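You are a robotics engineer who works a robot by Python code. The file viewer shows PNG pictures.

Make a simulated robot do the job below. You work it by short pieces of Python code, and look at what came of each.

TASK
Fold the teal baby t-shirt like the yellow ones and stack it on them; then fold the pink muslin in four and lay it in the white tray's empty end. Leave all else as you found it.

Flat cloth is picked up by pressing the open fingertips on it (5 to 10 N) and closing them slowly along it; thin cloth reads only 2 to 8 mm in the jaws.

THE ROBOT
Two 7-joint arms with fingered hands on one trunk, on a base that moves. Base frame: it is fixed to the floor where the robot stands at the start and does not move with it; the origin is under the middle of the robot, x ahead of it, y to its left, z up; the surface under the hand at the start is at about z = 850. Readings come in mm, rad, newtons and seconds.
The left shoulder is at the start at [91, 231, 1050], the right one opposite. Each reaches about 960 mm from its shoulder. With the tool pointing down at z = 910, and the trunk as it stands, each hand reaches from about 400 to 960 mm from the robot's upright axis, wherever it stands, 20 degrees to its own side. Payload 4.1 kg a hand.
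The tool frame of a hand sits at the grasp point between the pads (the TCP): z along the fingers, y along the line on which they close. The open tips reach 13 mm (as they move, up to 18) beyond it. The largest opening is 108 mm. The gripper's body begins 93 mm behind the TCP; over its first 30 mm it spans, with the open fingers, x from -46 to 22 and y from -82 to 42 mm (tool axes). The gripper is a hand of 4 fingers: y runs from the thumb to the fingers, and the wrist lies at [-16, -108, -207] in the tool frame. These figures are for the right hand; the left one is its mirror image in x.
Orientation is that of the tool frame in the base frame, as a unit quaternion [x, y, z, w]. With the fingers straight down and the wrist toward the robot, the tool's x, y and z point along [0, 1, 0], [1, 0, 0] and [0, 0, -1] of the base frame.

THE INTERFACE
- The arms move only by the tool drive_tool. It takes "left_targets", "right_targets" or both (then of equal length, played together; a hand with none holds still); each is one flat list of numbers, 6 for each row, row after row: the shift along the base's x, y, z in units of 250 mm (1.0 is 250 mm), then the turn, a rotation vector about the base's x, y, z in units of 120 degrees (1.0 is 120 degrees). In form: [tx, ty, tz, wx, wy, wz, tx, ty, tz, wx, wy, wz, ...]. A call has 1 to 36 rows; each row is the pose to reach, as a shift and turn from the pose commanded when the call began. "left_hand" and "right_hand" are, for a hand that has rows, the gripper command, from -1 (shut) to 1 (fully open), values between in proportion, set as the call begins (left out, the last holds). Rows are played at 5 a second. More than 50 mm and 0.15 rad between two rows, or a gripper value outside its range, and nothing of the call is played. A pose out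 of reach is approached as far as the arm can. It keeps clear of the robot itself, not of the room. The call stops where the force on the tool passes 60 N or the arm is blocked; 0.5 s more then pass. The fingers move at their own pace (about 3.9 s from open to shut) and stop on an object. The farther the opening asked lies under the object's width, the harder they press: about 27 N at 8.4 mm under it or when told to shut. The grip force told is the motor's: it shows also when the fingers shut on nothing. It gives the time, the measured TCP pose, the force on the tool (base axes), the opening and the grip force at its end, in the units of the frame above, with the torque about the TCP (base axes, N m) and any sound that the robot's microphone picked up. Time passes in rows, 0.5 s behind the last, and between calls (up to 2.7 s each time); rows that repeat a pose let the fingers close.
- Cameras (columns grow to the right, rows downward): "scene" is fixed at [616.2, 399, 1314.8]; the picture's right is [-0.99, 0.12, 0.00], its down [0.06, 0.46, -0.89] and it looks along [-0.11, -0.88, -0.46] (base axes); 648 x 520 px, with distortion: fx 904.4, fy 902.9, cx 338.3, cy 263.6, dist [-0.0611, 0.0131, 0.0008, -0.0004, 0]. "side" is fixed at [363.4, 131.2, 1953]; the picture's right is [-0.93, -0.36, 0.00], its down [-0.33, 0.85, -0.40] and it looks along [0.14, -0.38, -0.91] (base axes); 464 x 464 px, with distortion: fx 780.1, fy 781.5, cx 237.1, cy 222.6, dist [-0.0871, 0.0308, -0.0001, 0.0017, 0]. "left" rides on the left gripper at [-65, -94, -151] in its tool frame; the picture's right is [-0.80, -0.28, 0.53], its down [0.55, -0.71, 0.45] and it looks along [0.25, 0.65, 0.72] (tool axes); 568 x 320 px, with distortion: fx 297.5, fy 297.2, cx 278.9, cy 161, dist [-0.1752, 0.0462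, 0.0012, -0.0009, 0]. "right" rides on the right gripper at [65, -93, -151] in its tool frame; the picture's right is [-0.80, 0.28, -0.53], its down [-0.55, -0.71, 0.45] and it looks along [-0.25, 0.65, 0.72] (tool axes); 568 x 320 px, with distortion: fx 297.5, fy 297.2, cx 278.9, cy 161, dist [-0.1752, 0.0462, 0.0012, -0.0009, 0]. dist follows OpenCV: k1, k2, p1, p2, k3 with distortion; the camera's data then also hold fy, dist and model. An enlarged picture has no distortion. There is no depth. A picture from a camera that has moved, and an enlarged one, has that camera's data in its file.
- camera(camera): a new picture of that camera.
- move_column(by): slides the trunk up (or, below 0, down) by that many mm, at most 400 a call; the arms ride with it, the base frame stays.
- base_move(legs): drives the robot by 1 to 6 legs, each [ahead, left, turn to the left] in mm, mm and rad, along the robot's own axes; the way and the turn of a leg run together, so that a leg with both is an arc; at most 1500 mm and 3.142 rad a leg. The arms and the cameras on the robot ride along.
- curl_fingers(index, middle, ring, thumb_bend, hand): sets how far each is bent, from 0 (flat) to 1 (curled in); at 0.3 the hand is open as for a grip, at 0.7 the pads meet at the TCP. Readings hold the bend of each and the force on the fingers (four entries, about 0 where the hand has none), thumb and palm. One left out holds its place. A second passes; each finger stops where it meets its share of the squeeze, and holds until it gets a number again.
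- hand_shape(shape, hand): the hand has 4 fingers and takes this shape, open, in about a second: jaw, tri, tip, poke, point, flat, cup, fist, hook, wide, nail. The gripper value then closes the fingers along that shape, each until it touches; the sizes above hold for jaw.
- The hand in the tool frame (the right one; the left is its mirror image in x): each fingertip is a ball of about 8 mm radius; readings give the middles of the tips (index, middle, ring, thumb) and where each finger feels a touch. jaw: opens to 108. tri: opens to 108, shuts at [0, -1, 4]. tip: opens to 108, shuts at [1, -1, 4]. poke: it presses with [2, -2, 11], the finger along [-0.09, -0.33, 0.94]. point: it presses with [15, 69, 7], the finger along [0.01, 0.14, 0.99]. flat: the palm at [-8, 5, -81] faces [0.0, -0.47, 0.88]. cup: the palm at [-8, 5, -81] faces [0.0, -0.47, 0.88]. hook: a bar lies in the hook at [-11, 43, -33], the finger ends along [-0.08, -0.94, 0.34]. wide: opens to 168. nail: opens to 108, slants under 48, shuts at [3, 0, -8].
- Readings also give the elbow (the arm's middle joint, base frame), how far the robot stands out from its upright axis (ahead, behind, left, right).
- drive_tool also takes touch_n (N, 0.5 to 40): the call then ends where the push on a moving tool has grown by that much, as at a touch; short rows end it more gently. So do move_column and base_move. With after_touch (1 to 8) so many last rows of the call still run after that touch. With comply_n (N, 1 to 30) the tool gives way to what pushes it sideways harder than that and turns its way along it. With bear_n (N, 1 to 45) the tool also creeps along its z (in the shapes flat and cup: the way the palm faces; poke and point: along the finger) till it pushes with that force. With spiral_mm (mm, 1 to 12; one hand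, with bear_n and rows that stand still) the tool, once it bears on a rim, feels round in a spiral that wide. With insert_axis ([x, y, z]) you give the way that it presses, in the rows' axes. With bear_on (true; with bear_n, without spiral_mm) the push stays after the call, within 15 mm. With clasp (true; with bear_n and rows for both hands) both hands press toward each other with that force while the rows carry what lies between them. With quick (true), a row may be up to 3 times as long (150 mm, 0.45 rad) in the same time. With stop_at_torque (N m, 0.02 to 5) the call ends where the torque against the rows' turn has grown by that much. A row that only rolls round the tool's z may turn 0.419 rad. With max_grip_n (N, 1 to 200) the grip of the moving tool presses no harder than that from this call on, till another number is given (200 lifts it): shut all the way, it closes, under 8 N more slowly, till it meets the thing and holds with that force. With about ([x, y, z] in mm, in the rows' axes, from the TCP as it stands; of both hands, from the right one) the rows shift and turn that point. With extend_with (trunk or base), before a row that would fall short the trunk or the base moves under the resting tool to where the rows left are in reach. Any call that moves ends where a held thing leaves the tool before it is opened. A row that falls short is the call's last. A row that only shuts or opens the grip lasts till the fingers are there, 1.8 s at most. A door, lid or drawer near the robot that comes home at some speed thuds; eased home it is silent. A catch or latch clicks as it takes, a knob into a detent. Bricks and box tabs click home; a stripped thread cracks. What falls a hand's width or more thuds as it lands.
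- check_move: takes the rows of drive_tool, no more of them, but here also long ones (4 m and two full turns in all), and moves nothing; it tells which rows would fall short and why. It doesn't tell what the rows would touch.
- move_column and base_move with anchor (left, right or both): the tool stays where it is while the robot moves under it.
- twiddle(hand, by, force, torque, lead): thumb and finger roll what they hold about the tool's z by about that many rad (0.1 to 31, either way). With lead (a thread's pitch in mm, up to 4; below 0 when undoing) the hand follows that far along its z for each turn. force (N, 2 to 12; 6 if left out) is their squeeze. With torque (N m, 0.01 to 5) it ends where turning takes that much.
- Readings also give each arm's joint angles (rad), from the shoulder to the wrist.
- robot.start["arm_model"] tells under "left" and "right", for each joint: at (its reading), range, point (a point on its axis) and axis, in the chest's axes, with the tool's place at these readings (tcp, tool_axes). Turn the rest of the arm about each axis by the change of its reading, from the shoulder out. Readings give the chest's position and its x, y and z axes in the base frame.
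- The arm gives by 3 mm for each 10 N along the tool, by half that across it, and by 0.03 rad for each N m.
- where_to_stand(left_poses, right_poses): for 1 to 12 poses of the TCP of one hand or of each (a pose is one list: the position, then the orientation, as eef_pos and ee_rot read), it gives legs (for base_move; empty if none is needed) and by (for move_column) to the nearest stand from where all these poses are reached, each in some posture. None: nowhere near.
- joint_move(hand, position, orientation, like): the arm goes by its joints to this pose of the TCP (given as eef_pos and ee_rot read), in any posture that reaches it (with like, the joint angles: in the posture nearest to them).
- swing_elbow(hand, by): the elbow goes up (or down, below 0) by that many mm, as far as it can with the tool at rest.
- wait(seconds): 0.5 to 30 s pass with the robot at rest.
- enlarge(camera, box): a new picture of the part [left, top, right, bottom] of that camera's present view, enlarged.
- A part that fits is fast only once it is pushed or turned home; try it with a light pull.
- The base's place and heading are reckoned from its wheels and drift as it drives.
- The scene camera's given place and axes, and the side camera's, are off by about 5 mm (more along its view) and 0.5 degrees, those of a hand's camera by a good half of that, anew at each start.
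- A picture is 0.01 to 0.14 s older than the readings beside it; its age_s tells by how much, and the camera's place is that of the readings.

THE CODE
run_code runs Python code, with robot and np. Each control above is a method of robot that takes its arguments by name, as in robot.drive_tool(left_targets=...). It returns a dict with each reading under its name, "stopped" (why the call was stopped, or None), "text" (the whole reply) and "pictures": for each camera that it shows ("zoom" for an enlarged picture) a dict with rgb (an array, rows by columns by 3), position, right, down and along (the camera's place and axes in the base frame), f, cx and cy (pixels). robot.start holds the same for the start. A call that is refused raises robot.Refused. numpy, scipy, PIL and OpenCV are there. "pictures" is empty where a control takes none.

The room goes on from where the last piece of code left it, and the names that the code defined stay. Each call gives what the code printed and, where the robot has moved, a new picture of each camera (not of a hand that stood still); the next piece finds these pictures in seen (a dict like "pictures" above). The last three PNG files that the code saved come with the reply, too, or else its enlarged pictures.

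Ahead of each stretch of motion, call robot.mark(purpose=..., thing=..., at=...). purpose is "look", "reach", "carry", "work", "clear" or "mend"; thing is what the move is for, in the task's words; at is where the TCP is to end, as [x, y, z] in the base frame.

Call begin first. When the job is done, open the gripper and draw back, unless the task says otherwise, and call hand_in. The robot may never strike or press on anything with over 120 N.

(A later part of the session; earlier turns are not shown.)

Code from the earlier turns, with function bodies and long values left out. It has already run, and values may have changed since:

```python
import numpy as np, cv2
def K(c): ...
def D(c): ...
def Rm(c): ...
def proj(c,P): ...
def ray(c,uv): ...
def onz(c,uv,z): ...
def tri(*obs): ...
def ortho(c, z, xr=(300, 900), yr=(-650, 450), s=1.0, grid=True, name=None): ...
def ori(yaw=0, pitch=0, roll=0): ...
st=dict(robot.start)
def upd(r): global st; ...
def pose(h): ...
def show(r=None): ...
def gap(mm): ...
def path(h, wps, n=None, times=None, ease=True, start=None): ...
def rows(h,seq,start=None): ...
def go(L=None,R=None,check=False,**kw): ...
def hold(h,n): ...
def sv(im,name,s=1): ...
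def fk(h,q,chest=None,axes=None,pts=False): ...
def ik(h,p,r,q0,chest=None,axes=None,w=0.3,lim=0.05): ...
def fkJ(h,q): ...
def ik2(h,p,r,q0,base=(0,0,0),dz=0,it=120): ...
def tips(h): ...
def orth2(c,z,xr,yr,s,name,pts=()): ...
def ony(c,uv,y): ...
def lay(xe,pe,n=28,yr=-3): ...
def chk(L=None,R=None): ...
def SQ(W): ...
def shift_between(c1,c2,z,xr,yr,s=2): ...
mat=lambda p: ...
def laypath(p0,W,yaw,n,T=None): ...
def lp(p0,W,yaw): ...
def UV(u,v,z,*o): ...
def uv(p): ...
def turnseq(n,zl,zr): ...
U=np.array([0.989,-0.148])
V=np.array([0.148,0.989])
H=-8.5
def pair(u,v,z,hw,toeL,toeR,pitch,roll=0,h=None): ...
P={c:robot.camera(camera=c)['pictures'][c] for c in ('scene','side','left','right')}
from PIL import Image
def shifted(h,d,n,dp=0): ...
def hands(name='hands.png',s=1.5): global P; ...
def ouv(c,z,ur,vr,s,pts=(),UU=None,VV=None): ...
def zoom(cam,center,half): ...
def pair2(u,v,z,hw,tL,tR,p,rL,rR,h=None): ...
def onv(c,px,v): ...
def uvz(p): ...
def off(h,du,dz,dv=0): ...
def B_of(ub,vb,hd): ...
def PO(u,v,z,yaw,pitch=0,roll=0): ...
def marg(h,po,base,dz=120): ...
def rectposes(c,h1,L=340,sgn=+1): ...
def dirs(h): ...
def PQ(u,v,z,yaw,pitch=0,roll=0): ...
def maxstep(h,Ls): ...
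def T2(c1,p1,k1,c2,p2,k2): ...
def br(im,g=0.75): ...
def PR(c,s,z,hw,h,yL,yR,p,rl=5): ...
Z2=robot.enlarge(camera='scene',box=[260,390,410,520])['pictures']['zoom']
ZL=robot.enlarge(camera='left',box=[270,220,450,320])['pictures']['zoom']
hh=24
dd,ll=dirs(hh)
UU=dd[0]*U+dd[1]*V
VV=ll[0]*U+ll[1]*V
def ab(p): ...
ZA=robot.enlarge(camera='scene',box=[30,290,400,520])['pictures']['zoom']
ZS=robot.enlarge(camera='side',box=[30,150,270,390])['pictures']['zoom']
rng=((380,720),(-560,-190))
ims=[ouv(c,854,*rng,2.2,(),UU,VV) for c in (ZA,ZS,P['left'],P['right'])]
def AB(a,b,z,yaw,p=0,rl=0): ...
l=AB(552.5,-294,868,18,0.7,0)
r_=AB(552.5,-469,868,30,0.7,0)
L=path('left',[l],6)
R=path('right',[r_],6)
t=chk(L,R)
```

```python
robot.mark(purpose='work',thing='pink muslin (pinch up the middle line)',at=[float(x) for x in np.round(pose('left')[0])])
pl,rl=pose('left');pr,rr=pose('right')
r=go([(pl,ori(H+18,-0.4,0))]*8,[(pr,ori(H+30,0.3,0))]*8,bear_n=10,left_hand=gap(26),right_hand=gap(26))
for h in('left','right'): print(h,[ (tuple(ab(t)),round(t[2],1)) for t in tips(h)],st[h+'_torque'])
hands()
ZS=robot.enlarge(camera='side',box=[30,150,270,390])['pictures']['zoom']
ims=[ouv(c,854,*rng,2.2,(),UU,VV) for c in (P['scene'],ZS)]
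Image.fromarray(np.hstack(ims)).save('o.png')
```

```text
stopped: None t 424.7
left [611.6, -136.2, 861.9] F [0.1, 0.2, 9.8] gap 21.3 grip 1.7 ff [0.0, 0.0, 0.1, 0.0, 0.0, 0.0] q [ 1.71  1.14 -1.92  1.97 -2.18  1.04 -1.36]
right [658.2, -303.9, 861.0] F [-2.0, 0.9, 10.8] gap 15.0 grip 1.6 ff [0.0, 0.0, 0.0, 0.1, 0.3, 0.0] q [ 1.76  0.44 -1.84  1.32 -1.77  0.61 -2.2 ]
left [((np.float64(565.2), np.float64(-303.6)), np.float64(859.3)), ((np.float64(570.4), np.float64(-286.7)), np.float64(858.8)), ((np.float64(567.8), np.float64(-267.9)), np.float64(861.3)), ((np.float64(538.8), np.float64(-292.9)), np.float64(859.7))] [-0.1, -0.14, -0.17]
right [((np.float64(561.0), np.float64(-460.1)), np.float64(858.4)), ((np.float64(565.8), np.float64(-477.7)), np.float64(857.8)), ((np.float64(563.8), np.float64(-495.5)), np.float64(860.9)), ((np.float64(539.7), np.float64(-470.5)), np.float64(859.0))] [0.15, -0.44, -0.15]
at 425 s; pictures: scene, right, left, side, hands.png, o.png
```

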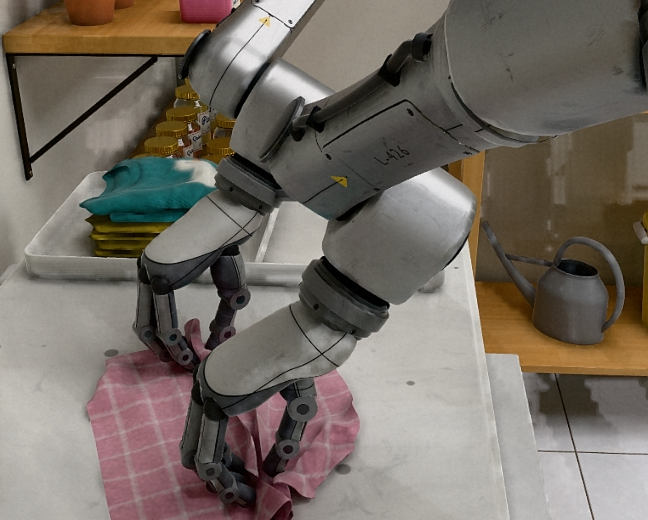

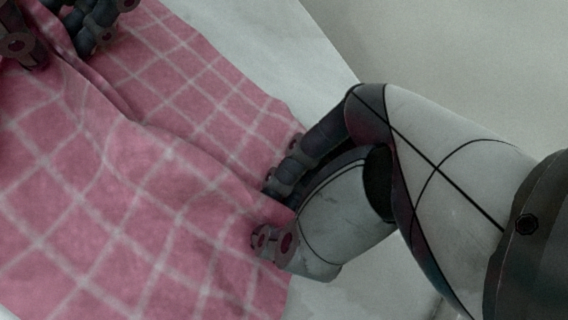

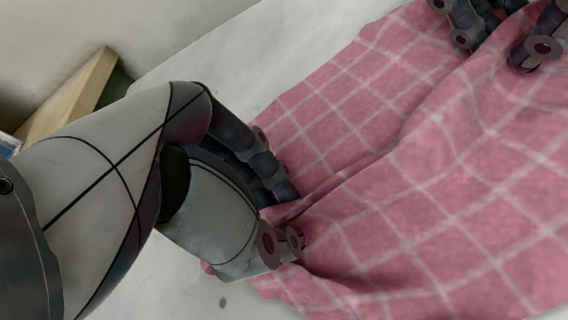

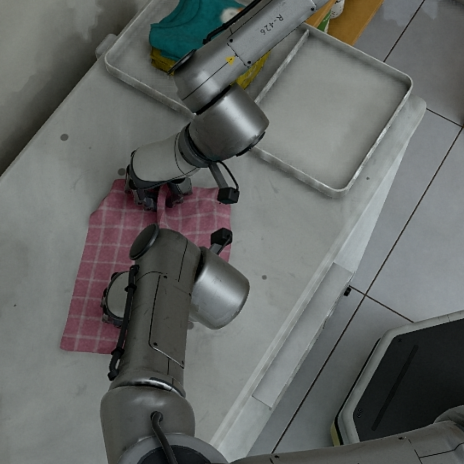

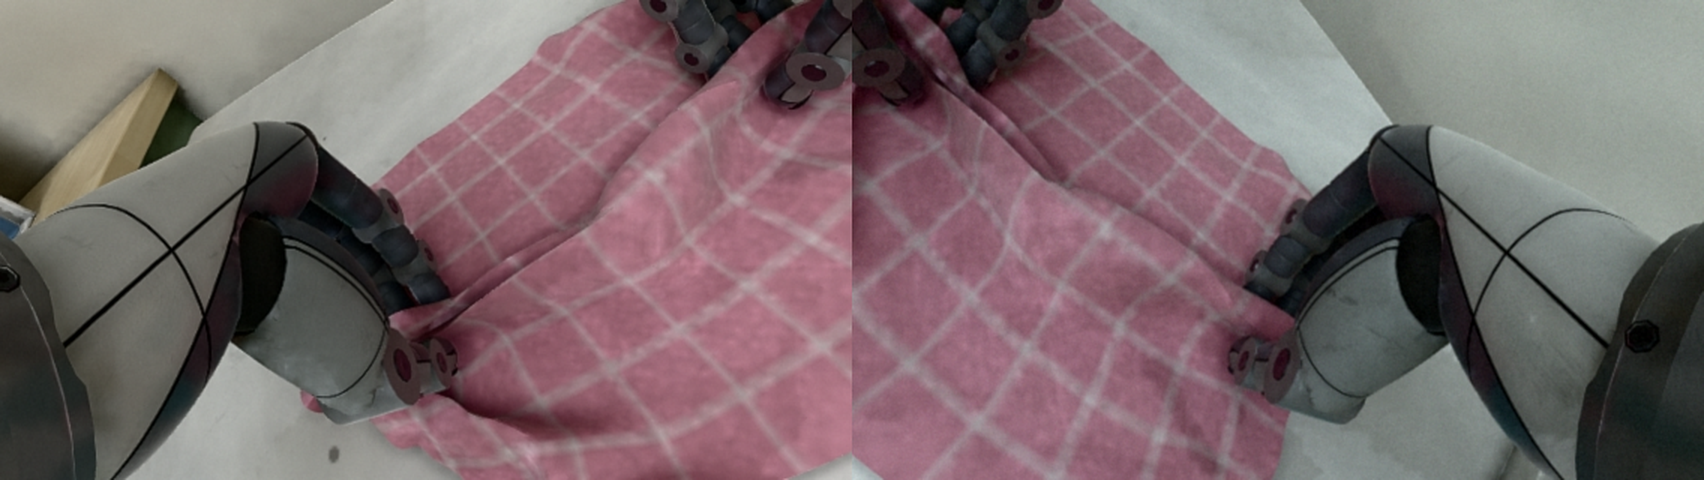

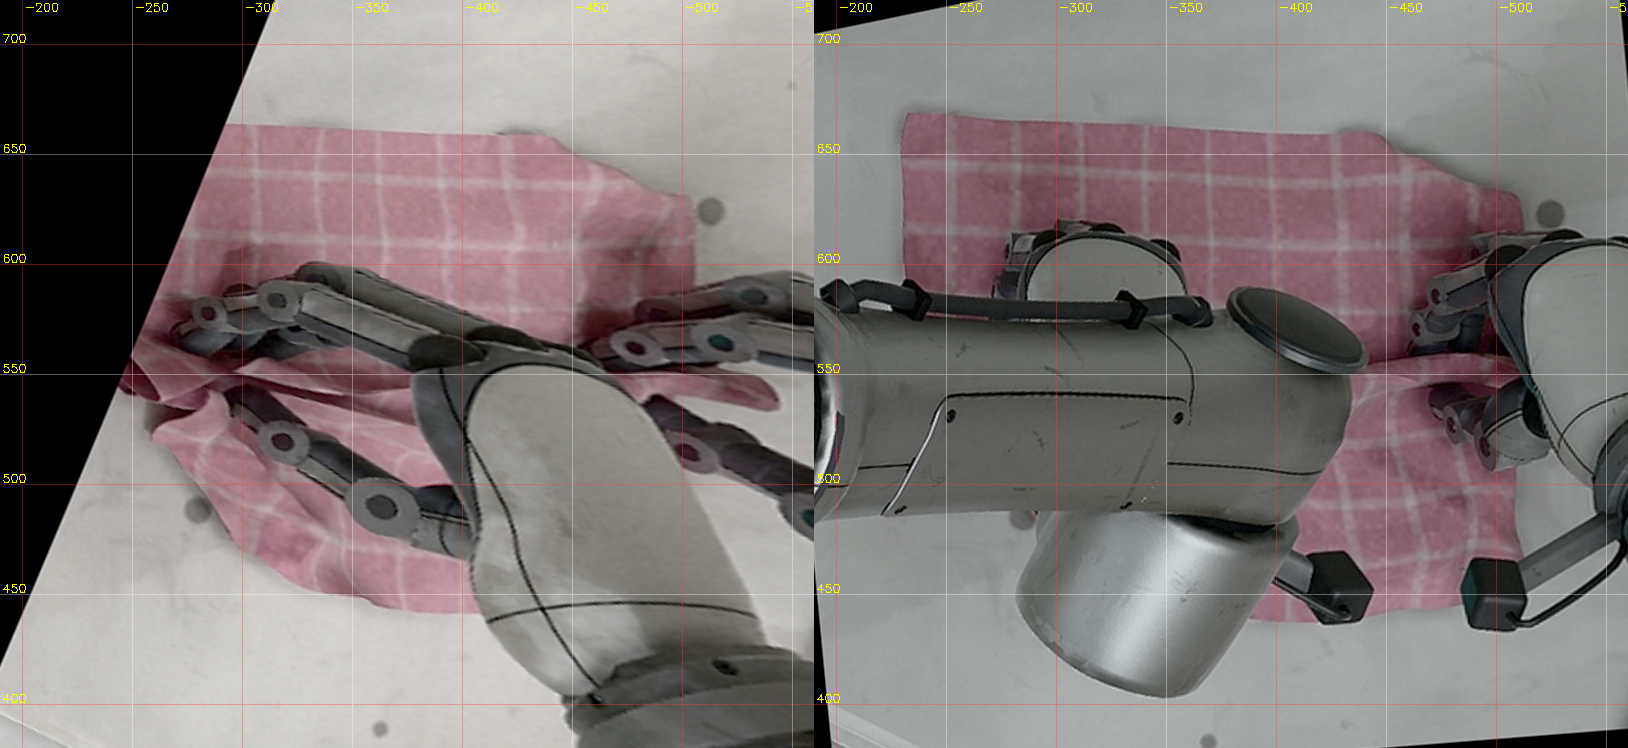

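```python
r=go(hold('left',6),hold('right',6),bear_n=7,left_hand=-1,right_hand=-1,max_grip_n=14)
print(np.round(st['left_fingertips']).tolist(),np.round(st['right_fingertips']).tolist())
robot.mark(purpose='work',thing='pink muslin (lift by the middle line: first fold)',at=[float(x) for x in np.round(AB(552,-294,1020,0)[0])])
WL=[AB(552.5,-294,890,18,0,0),AB(552.5,-293,1020,20,8,-3)];WR=[AB(552.5,-469,890,30,0,0),AB(552.5,-470,1020,30,8,3)]
L=path('left',WL,10);R=path('right',WR,10)
t=chk(L,R);print(t)
if 'every row' in t:
    r=go(L,R)
    hands()
    Z2=zoom('scene',AB(552,-360,950,0)[0],170); sv(br(Z2['rgb'],0.9),'z2.png',1.7)
```

```text
stopped: None t 426.6
left [611.6, -136.4, 862.0] F [0.5, 0.0, 8.3] gap 9.0 grip 13.8 ff [0.0, 0.1, 0.1, 0.0, 0.0, 0.0] q [ 1.71  1.14 -1.92  1.97 -2.18  1.04 -1.36]
right [658.1, -304.1, 861.3] F [-3.2, 0.7, 7.7] gap 3.9 grip 14.0 ff [0.1, 0.1, 0.0, 0.0, 0.1, 0.0] q [ 1.76  0.44 -1.84  1.32 -1.77  0.61 -2.19]
[[-7.0, 9.0, 2.0], [9.0, 10.0, 3.0], [28.0, 7.0, -0.0], [-2.0, -6.0, 1.0]] [[9.0, 4.0, 4.0], [-10.0, 6.0, 3.0], [-27.0, -1.0, -0.0], [1.0, -10.0, 2.0]]
every row is in reach
stopped: None t 429.4
left [610.3, -133.6, 1016.2] F [-0.4, -1.1, -0.1] gap 3.6 grip 13.8 ff [0.0, 0.0, 0.1, 0.0, 0.0, 0.0] q [ 1.97  1.31 -1.85  2.09 -2.04  1.18 -1.46]
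right [657.5, -305.6, 1015.8] F [-0.1, 2.0, -0.2] gap 0.0 grip 13.8 ff [0.0, 0.1, 0.0, 0.0, 0.0, 0.0] q [ 1.93  0.62 -1.74  1.47 -1.68  0.65 -2.22]
at 431 s; pictures: scene, right, left, side, hands.png, z2.png
```

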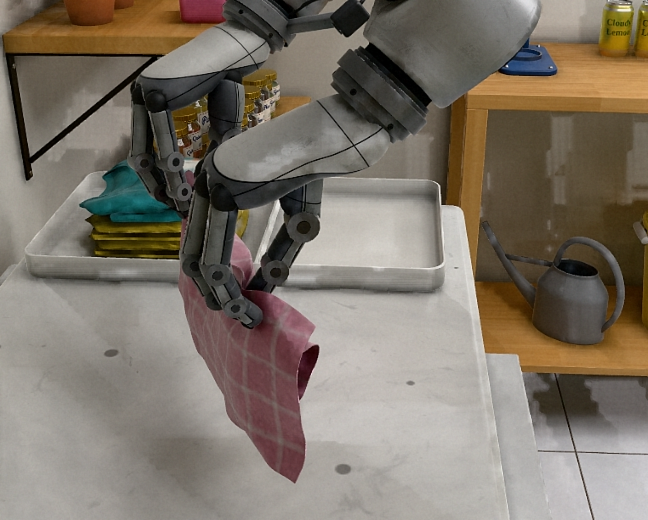

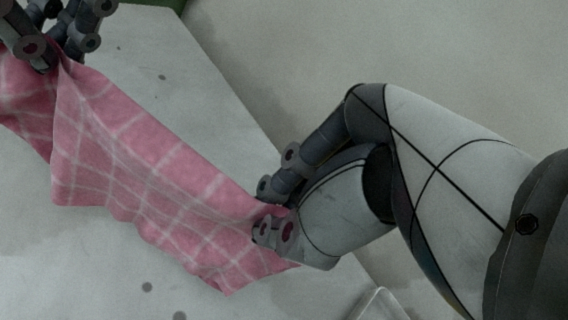

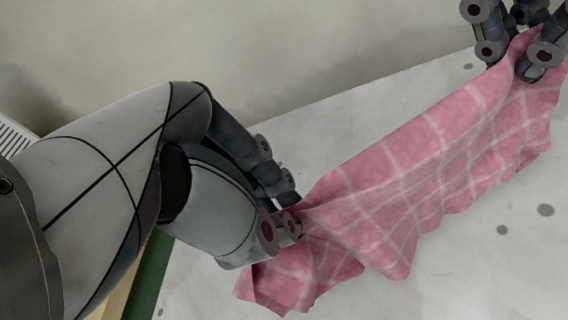

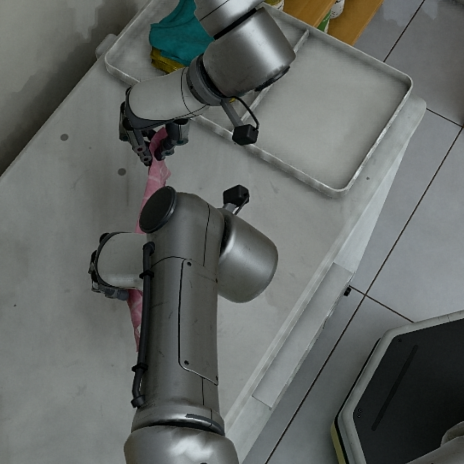

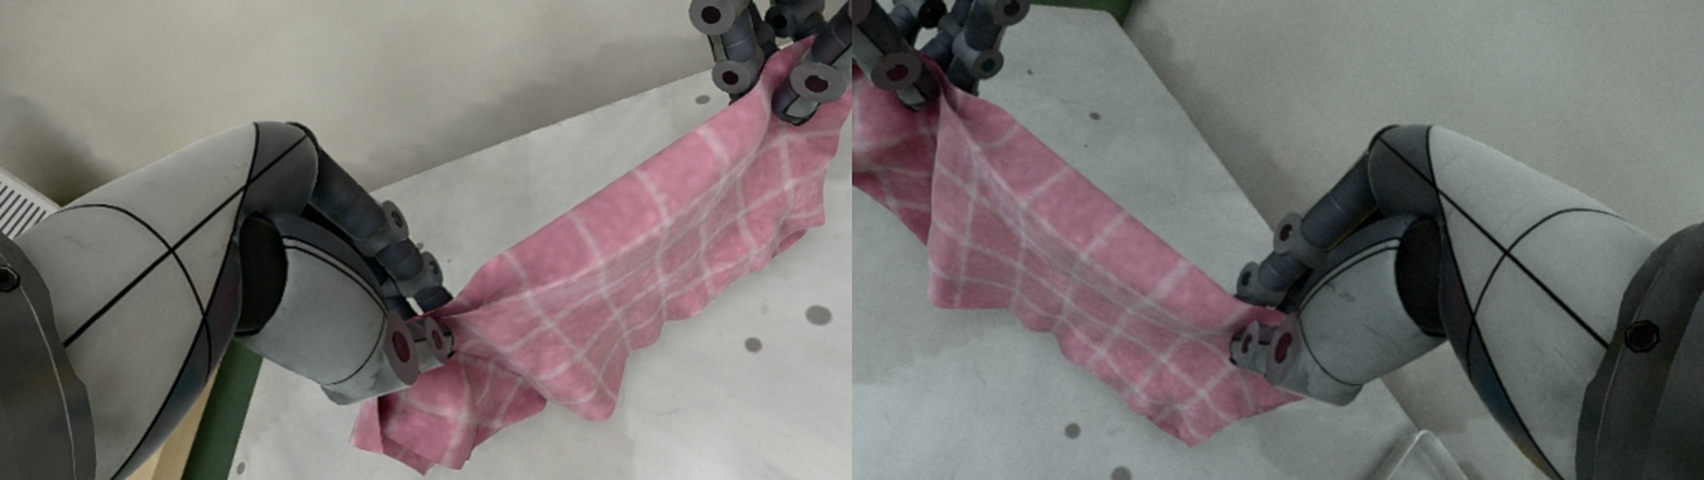

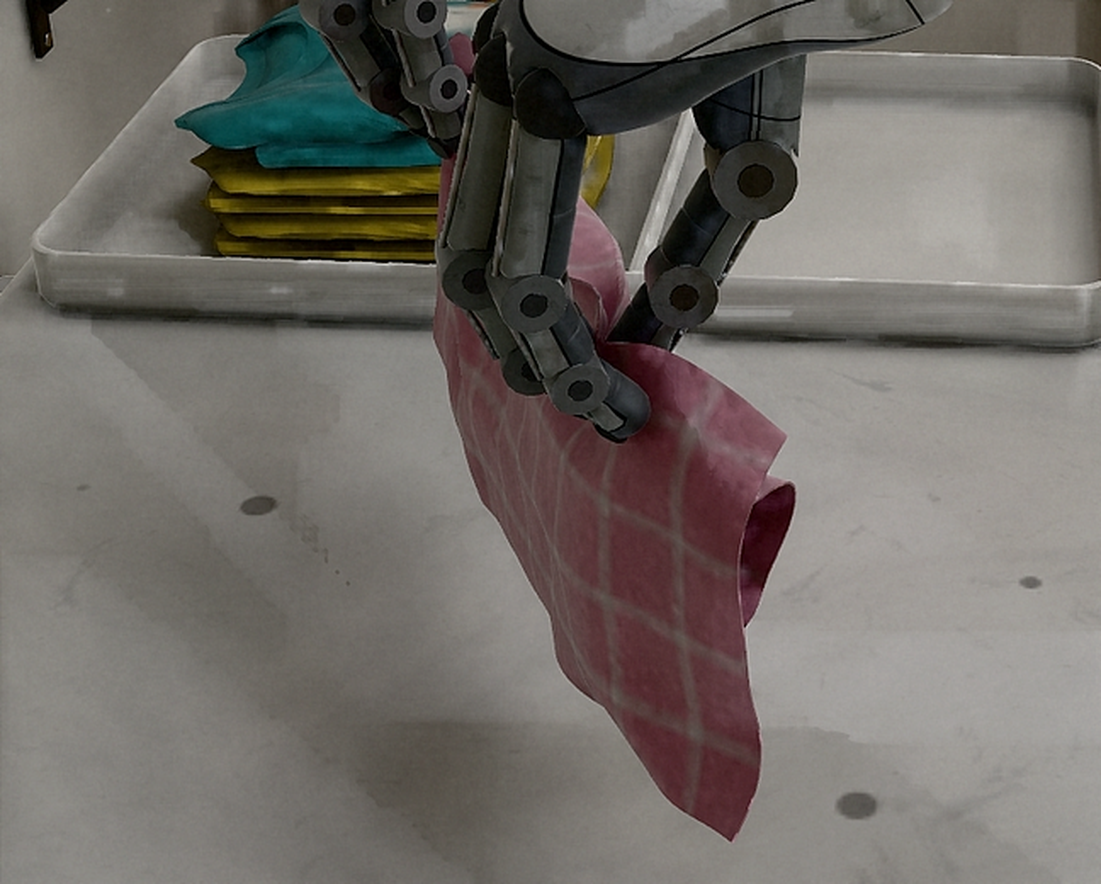

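```python
ZL=robot.enlarge(camera='left',box=[215,170,455,320])['pictures']['zoom']; sv(br(ZL['rgb'],0.9),'zl.png',2.2)
ZR=robot.enlarge(camera='right',box=[0,20,200,240])['pictures']['zoom']; sv(br(ZR['rgb'],0.9),'zr.png',2.2)
Z2=robot.enlarge(camera='scene',box=[200,280,380,500])['pictures']['zoom']; sv(br(Z2['rgb'],0.6),'z2.png',1.7)
```

```text
at 431 s; pictures: zl.png, zr.png, z2.png
```

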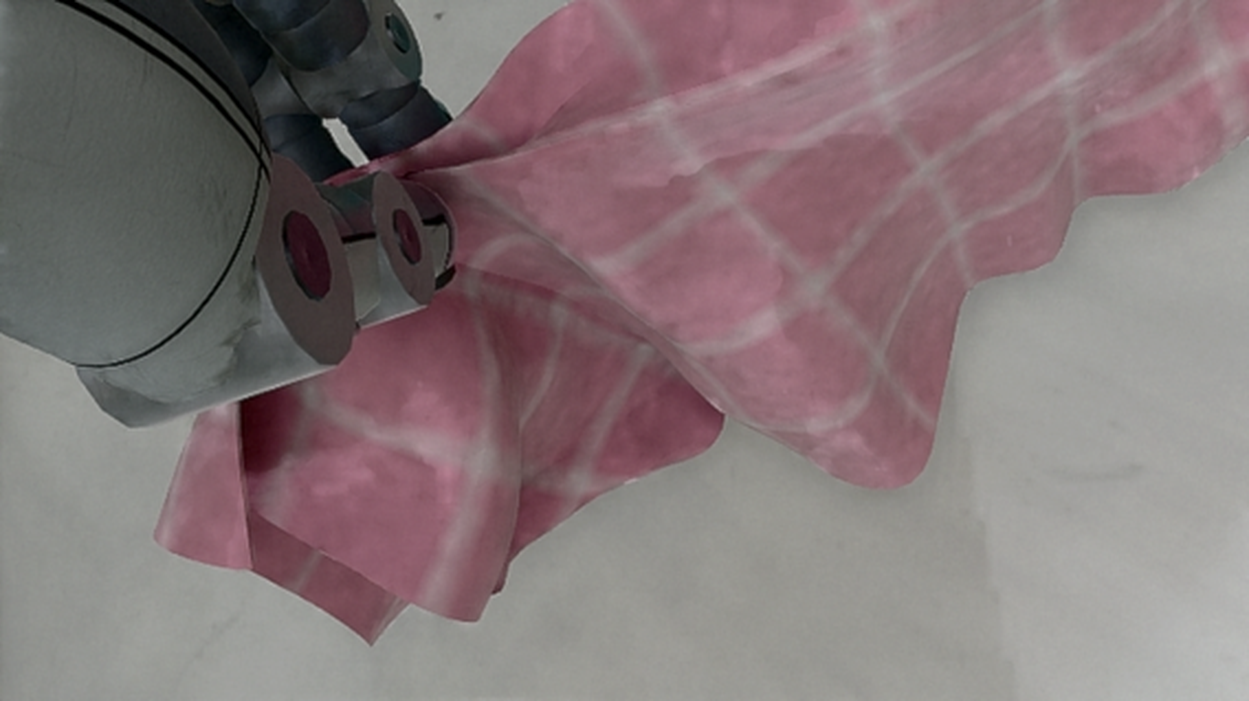

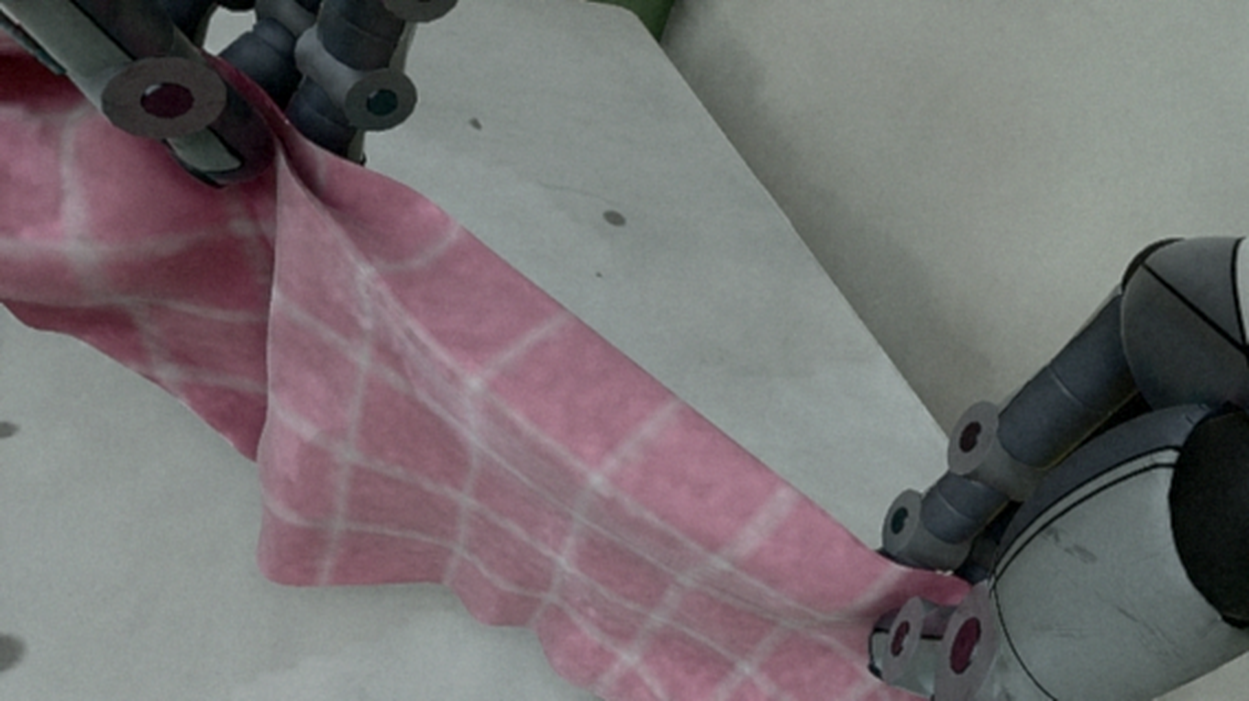

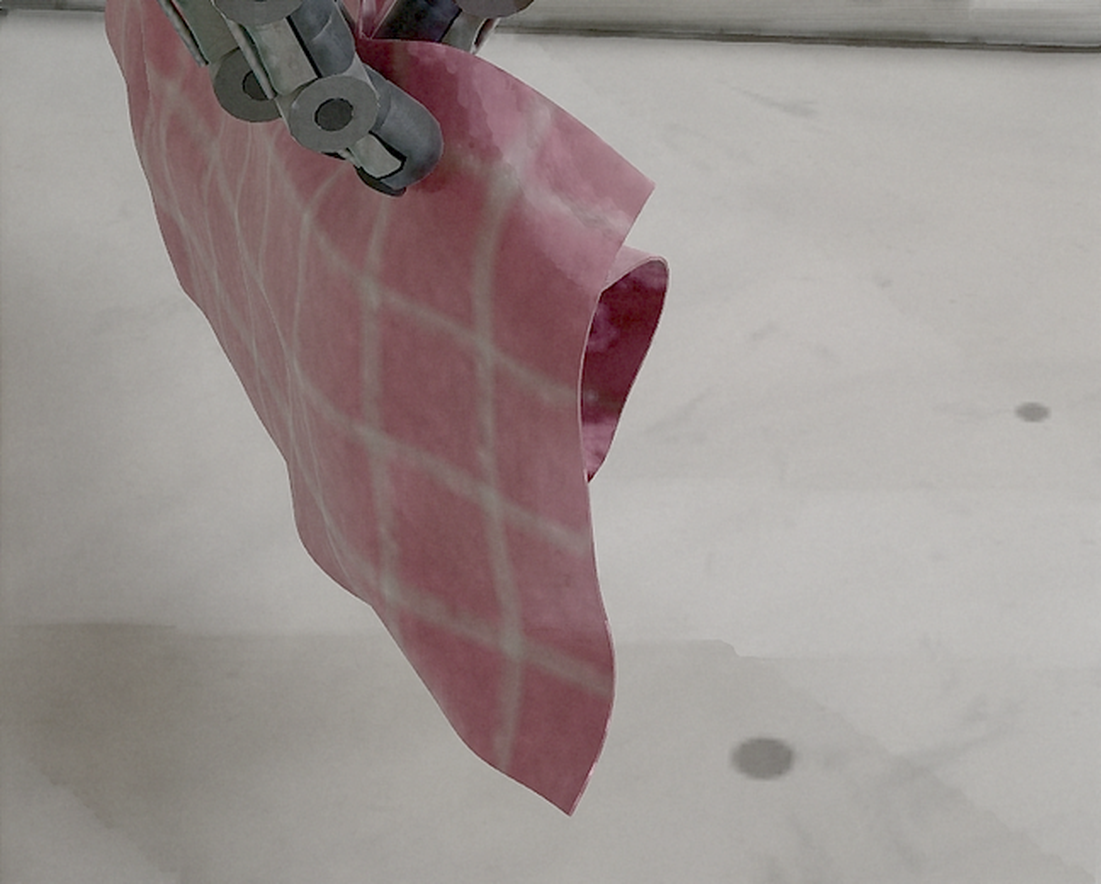

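```python
print('near tip',T2(ZL,(497,592),2.2,Z2,(590,482),1.7),'far tip',T2(ZL,(374,644),2.2,Z2,(570,815),1.7),'crest end',T2(ZL,(155,540),2.2,Z2,(654,185),1.7))
print('TCPs',uvz(pose('left')[0]),uvz(pose('right')[0]))
def body(h,po):
    p,r=po; s=1 if h=='right' else -1
    B=[((-12,20,-75),42),((-14,-20,-110),42),((-15,-60,-150),42),((-16,-108,-207),58),((65,-93,-151),22),((35,-80,-150),12),((-8,45,-35),25),((0,-45,-50),16),((0,0,0),20)]
    return [(p+r.apply([s*a[0],a[1],a[2]]),rad) for a,rad in B]
def clear2(l,r_): return min(np.linalg.norm(a-b)-ra-rb for a,ra in body('left',l) for b,rb in body('right',r_))
print('now',round(clear2(pose('left'),pose('right'))),'shirt',round(clear2(*pair(806,-183,870,41.5,18,18,-2,7))))
c2=(672,-170)
def PR2(c,s,z,hw,h,yL,yR,p,rl=7): return PR(c,s,z,hw,h,yL,yR,p,rl)
W=[PR2((665,-185),0,1016,88,52,36,36,8,5),PR2(c2,-125,995,88,78,50,40,8),PR2(c2,-105,965,88,80,52,42,6),PR2(c2,-40,925,88,80,52,44,4),PR2(c2,20,893,88,80,54,46,2),PR2(c2,48,876,88,80,55,46,0)]
L=path('left',[w[0] for w in W],30);R=path('right',[w[1] for w in W],30)
print([round(clear2(a,b)) for a,b in zip(L,R)]); print(maxstep('left',L)); print(chk(L,R))
```

```text
near tip (array([589.1, -25.5, 940.9]), 0.2) far tip (array([589.5,  20.8, 906.6]), 1.0) crest end (array([ 578.6,   -7.8, 1012.9]), 2.2)
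TCPs [ 623.4  -41.8 1016.2] [ 695.5 -204.9 1015.8]
now 40 shirt 5
[39, 40, 42, 45, 48, 50, 49, 50, 52, 52, 51, 51, 58, 60, 49, 43, 45, 47, 50, 55, 58, 60, 62, 64, 64, 62, 60, 58, 56, 54]
(np.float64(23.9), 0.045)
right hand would fall short: row 14, 15, 16, 17, 18, 19, 20, 21, 22, 23, 24, 25, 26, 27, 28, 29, 30 (row 14: joint 7 at its end (1 is at the shoulder); short by 9.0 mm and 0.017 rad; another posture of the arm reaches the last pose; with extend_with the robot looks for a place from which the rows are in reach)
at 431 s; pictures: scene, side
```

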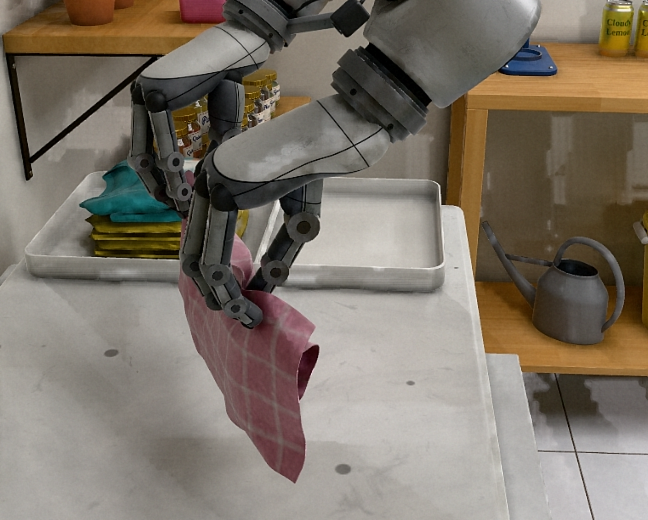

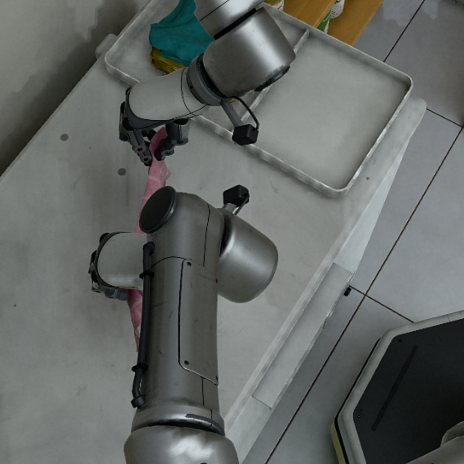

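```python
def plan(c2,yR,yL,p,h=80):
    W=[PR2((655,-185),0,1014,88,52,32,30,10,5),PR2(c2,-125,993,88,h-2,yL-4,yR-4,p+6),PR2(c2,-105,963,88,h,yL-2,yR-3,p+4),PR2(c2,-40,924,88,h,yL,yR-2,p+2),PR2(c2,20,893,88,h,yL,yR-1,p),PR2(c2,48,876,88,h,yL,yR,p)]
    return path('left',[w[0] for w in W],28),path('right',[w[1] for w in W],28)
for c2,yR,yL,p in [((645,-170),44,52,0),((645,-170),38,48,0),((645,-170),32,44,0),((645,-170),44,52,8),((645,-170),38,48,6),((635,-180),44,52,3)]:
    L,R=plan(c2,yR,yL,p); print(c2,yR,yL,p,round(min(clear2(a,b) for a,b in zip(L,R))),chk(L,R)[:170])
```

```text
(645, -170) 44 52 0 40 right hand would fall short: row 25, 26, 27, 28 (row 25: joint 7 at its end (1 is at the shoulder); short by 4.0 mm and 0.0 rad; another posture of the arm reaches the la
(645, -170) 38 48 0 33 every row is in reach
(645, -170) 32 44 0 26 every row is in reach
(645, -170) 44 52 8 33 every row is in reach
(645, -170) 38 48 6 25 every row is in reach
(635, -180) 44 52 3 38 every row is in reach
at 431 s; pictures: scene, side
```

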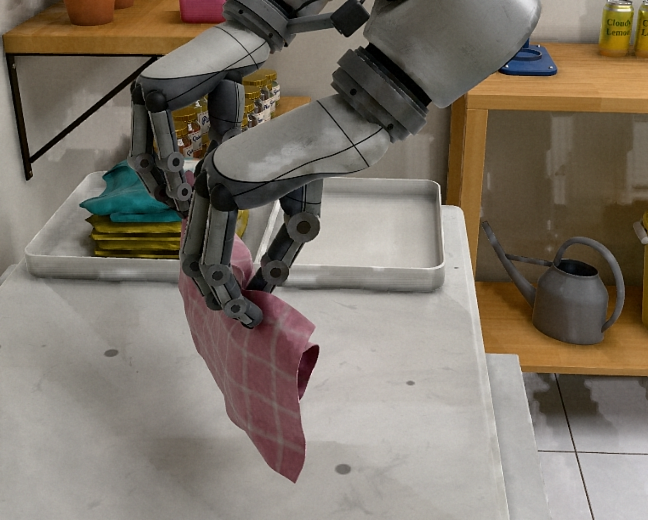

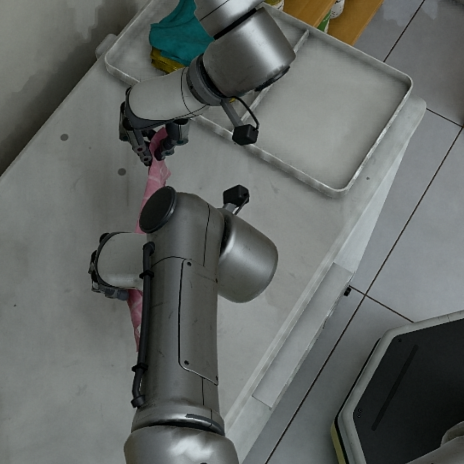

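```python
c2=(635,-178)
L,R=plan(c2,44,52,3)
t=chk(L,R);print(t)
robot.mark(purpose='work',thing='pink muslin (lay the half-folded cloth down, turned for the second fold)',at=[float(x) for x in np.round(L[-1][0])])
if 'every row' in t:
    r=go(L,R)
    hands()
    sv(br(P['scene']['rgb'],0.9),'scene.png',1.6)
    pts=[t for h in('left','right') for t in tips(h)]
    Image.fromarray(np.hstack([ouv(P[c],855,(440,820),(-330,-30),2,pts) for c in ('scene','left','right')])).save('o.png')
```

```text
every row is in reach
stopped: None t 437.0
left [533.3, -197.4, 876.2] F [-0.9, -0.1, 1.3] gap 0.6 grip 14.4 ff [0.0, 0.1, 0.0, 0.1, 0.1, 0.0] q [ 1.81  0.83 -1.92  2.1  -2.    1.5  -0.48]
right [700.7, -253.4, 875.2] F [-2.4, -1.3, 0.3] gap 0.0 grip 14.0 ff [0.0, 0.0, 0.1, 0.1, 0.1, 0.1] q [ 1.57  0.37 -1.62  1.02 -1.35  0.58 -2.98]
at 437 s; pictures: scene, right, left, side, hands.png, scene.png, o.png
```

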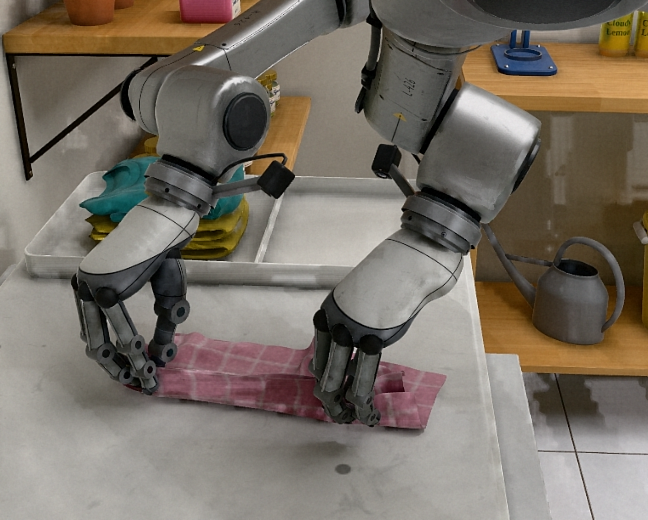

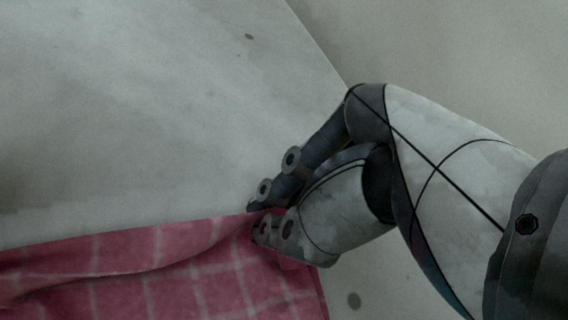

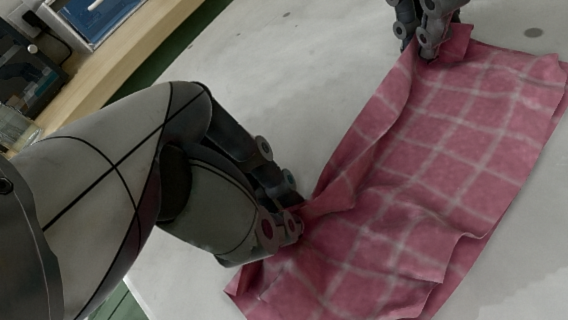

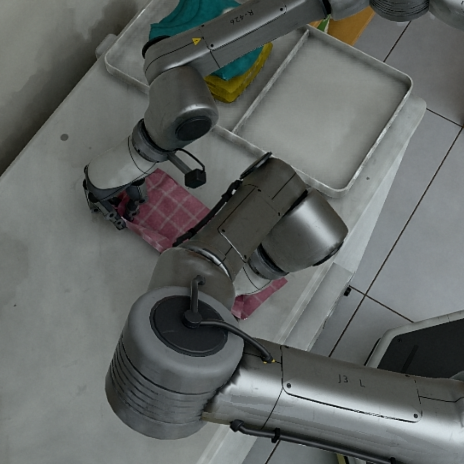

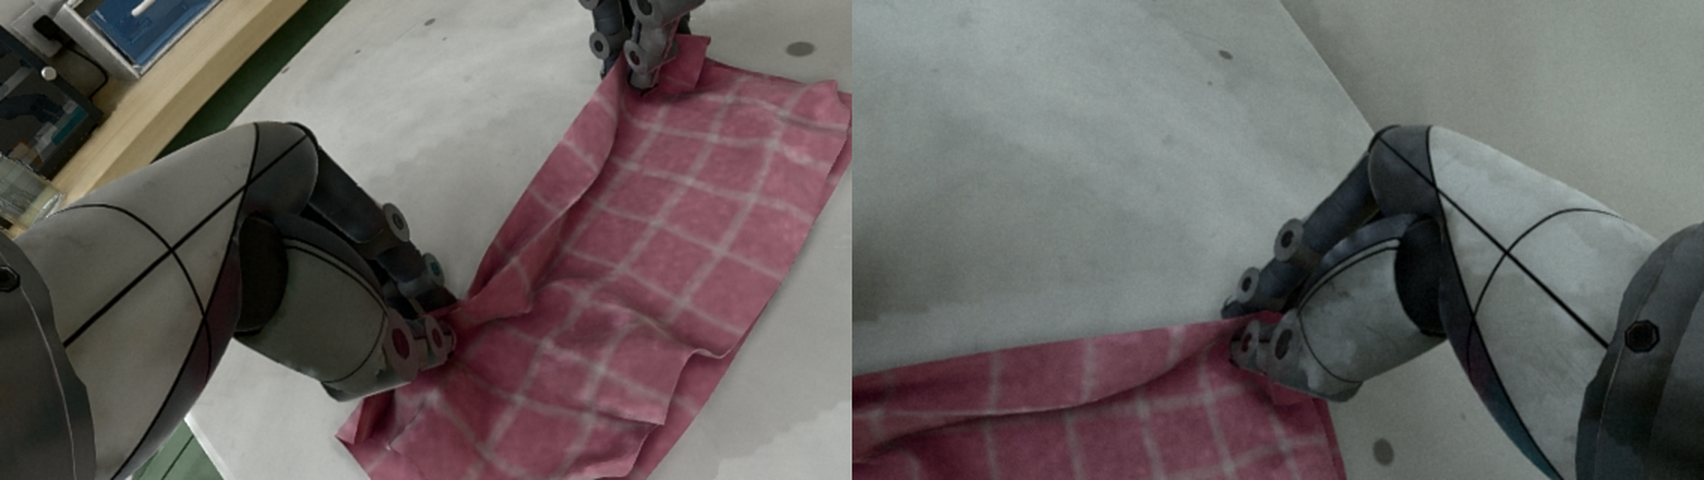

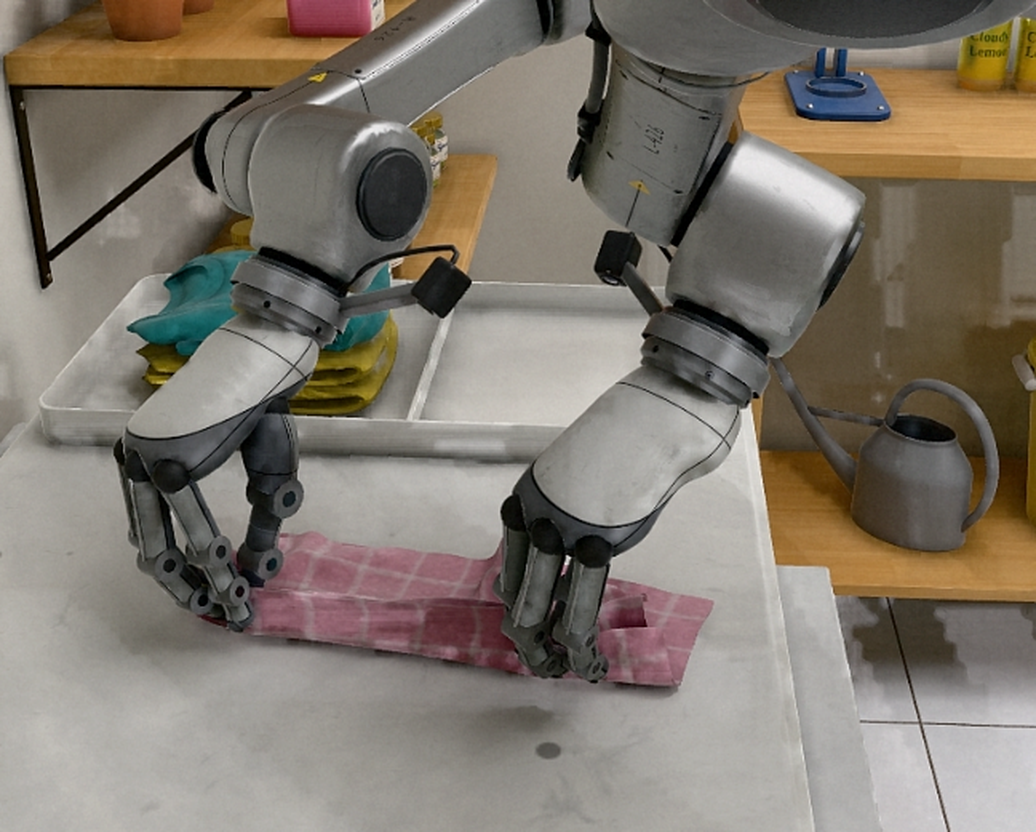

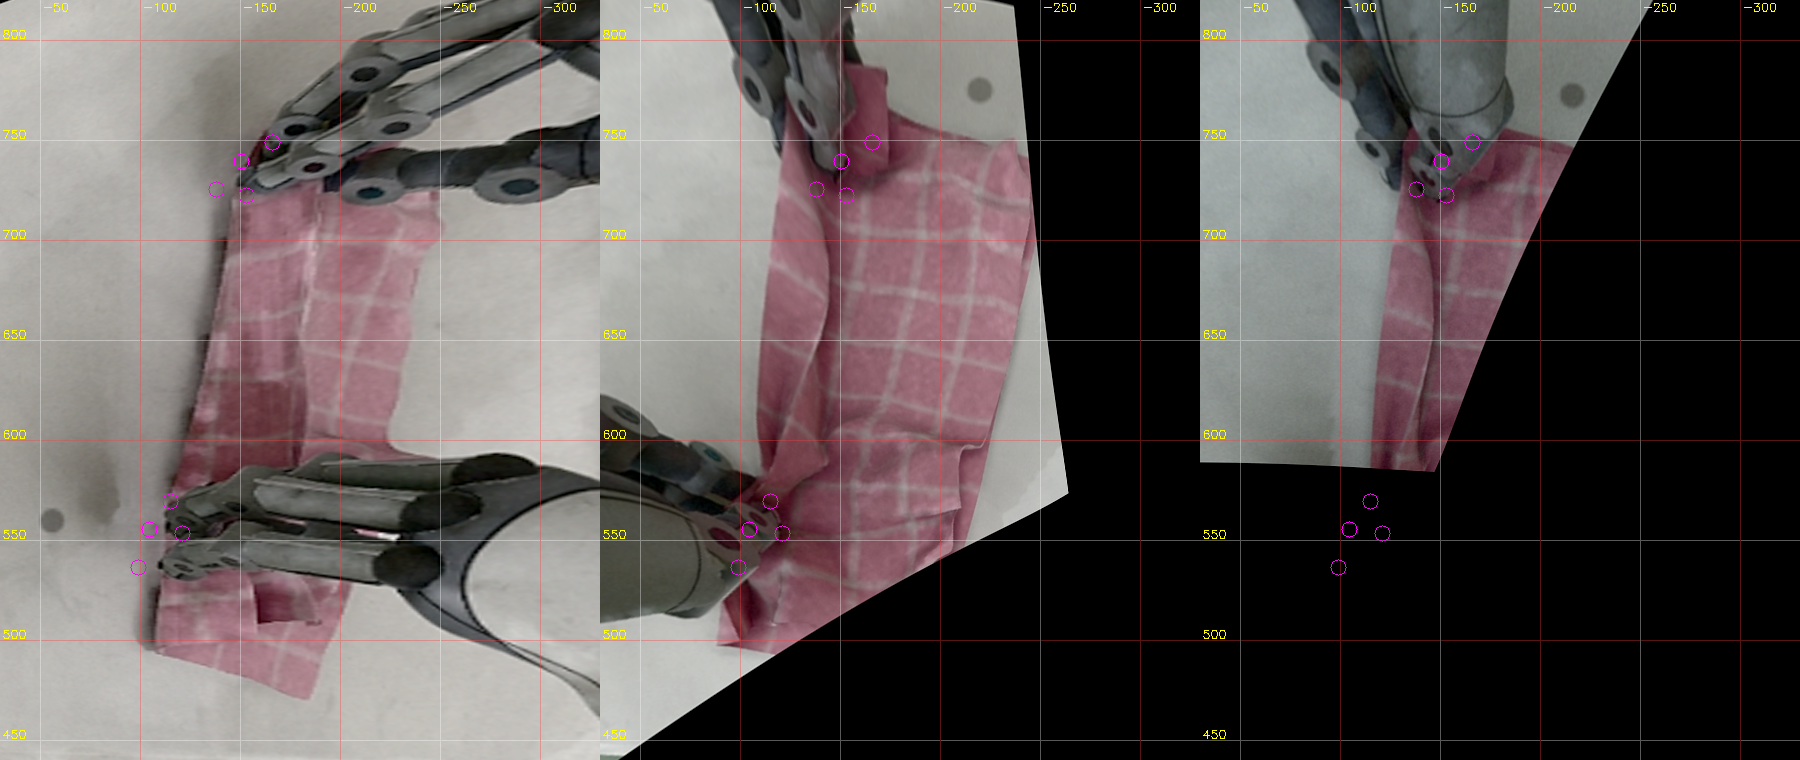

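```python
robot.mark(purpose='clear',thing='pink muslin (let go and stroke the fold flat)',at=[float(x) for x in np.round(PR2(c2,112,870,88,80,52,40,1)[0][0])])
W=[PR2(c2,56,872,88,80,52,42,2),PR2(c2,70,870,88,80,52,41,1),PR2(c2,92,870,88,80,52,40,1),PR2(c2,116,869,88,80,52,39,1)]
tm=[0.25,0.5,0.75,1]
L=path('left',[w[0] for w in W],12,times=tm,ease=False);R=path('right',[w[1] for w in W],12,times=tm,ease=False)
t=chk(L,R);print(t)
if 'every row' in t:
    r=go(L,R,left_hand=gap(34),right_hand=gap(34))
    hands()
    sv(br(P['scene']['rgb'],0.9),'scene.png',1.6)
    pts=[t for h in('left','right') for t in tips(h)]
    Image.fromarray(np.hstack([ouv(P[c],855,(440,820),(-300,0),2,pts) for c in ('scene','left','side')])).save('o.png')
```

```text
every row is in reach
stopped: None t 440.5
left [555.6, -131.6, 868.9] F [-1.2, -0.7, 0.5] gap 34.8 grip 0.1 ff [0.1, 0.0, 0.1, 0.1, 0.0, 0.1] q [ 1.78  1.03 -1.98  2.11 -2.08  1.38 -0.62]
right [722.2, -188.5, 869.9] F [-1.0, -1.0, -1.3] gap 34.8 grip 0.0 ff [0.0, 0.1, 0.0, 0.1, 0.1, 0.1] q [ 1.6   0.16 -1.62  0.75 -1.33  0.64 -2.92]
at 441 s; pictures: scene, right, left, side, hands.png, scene.png, o.png
```

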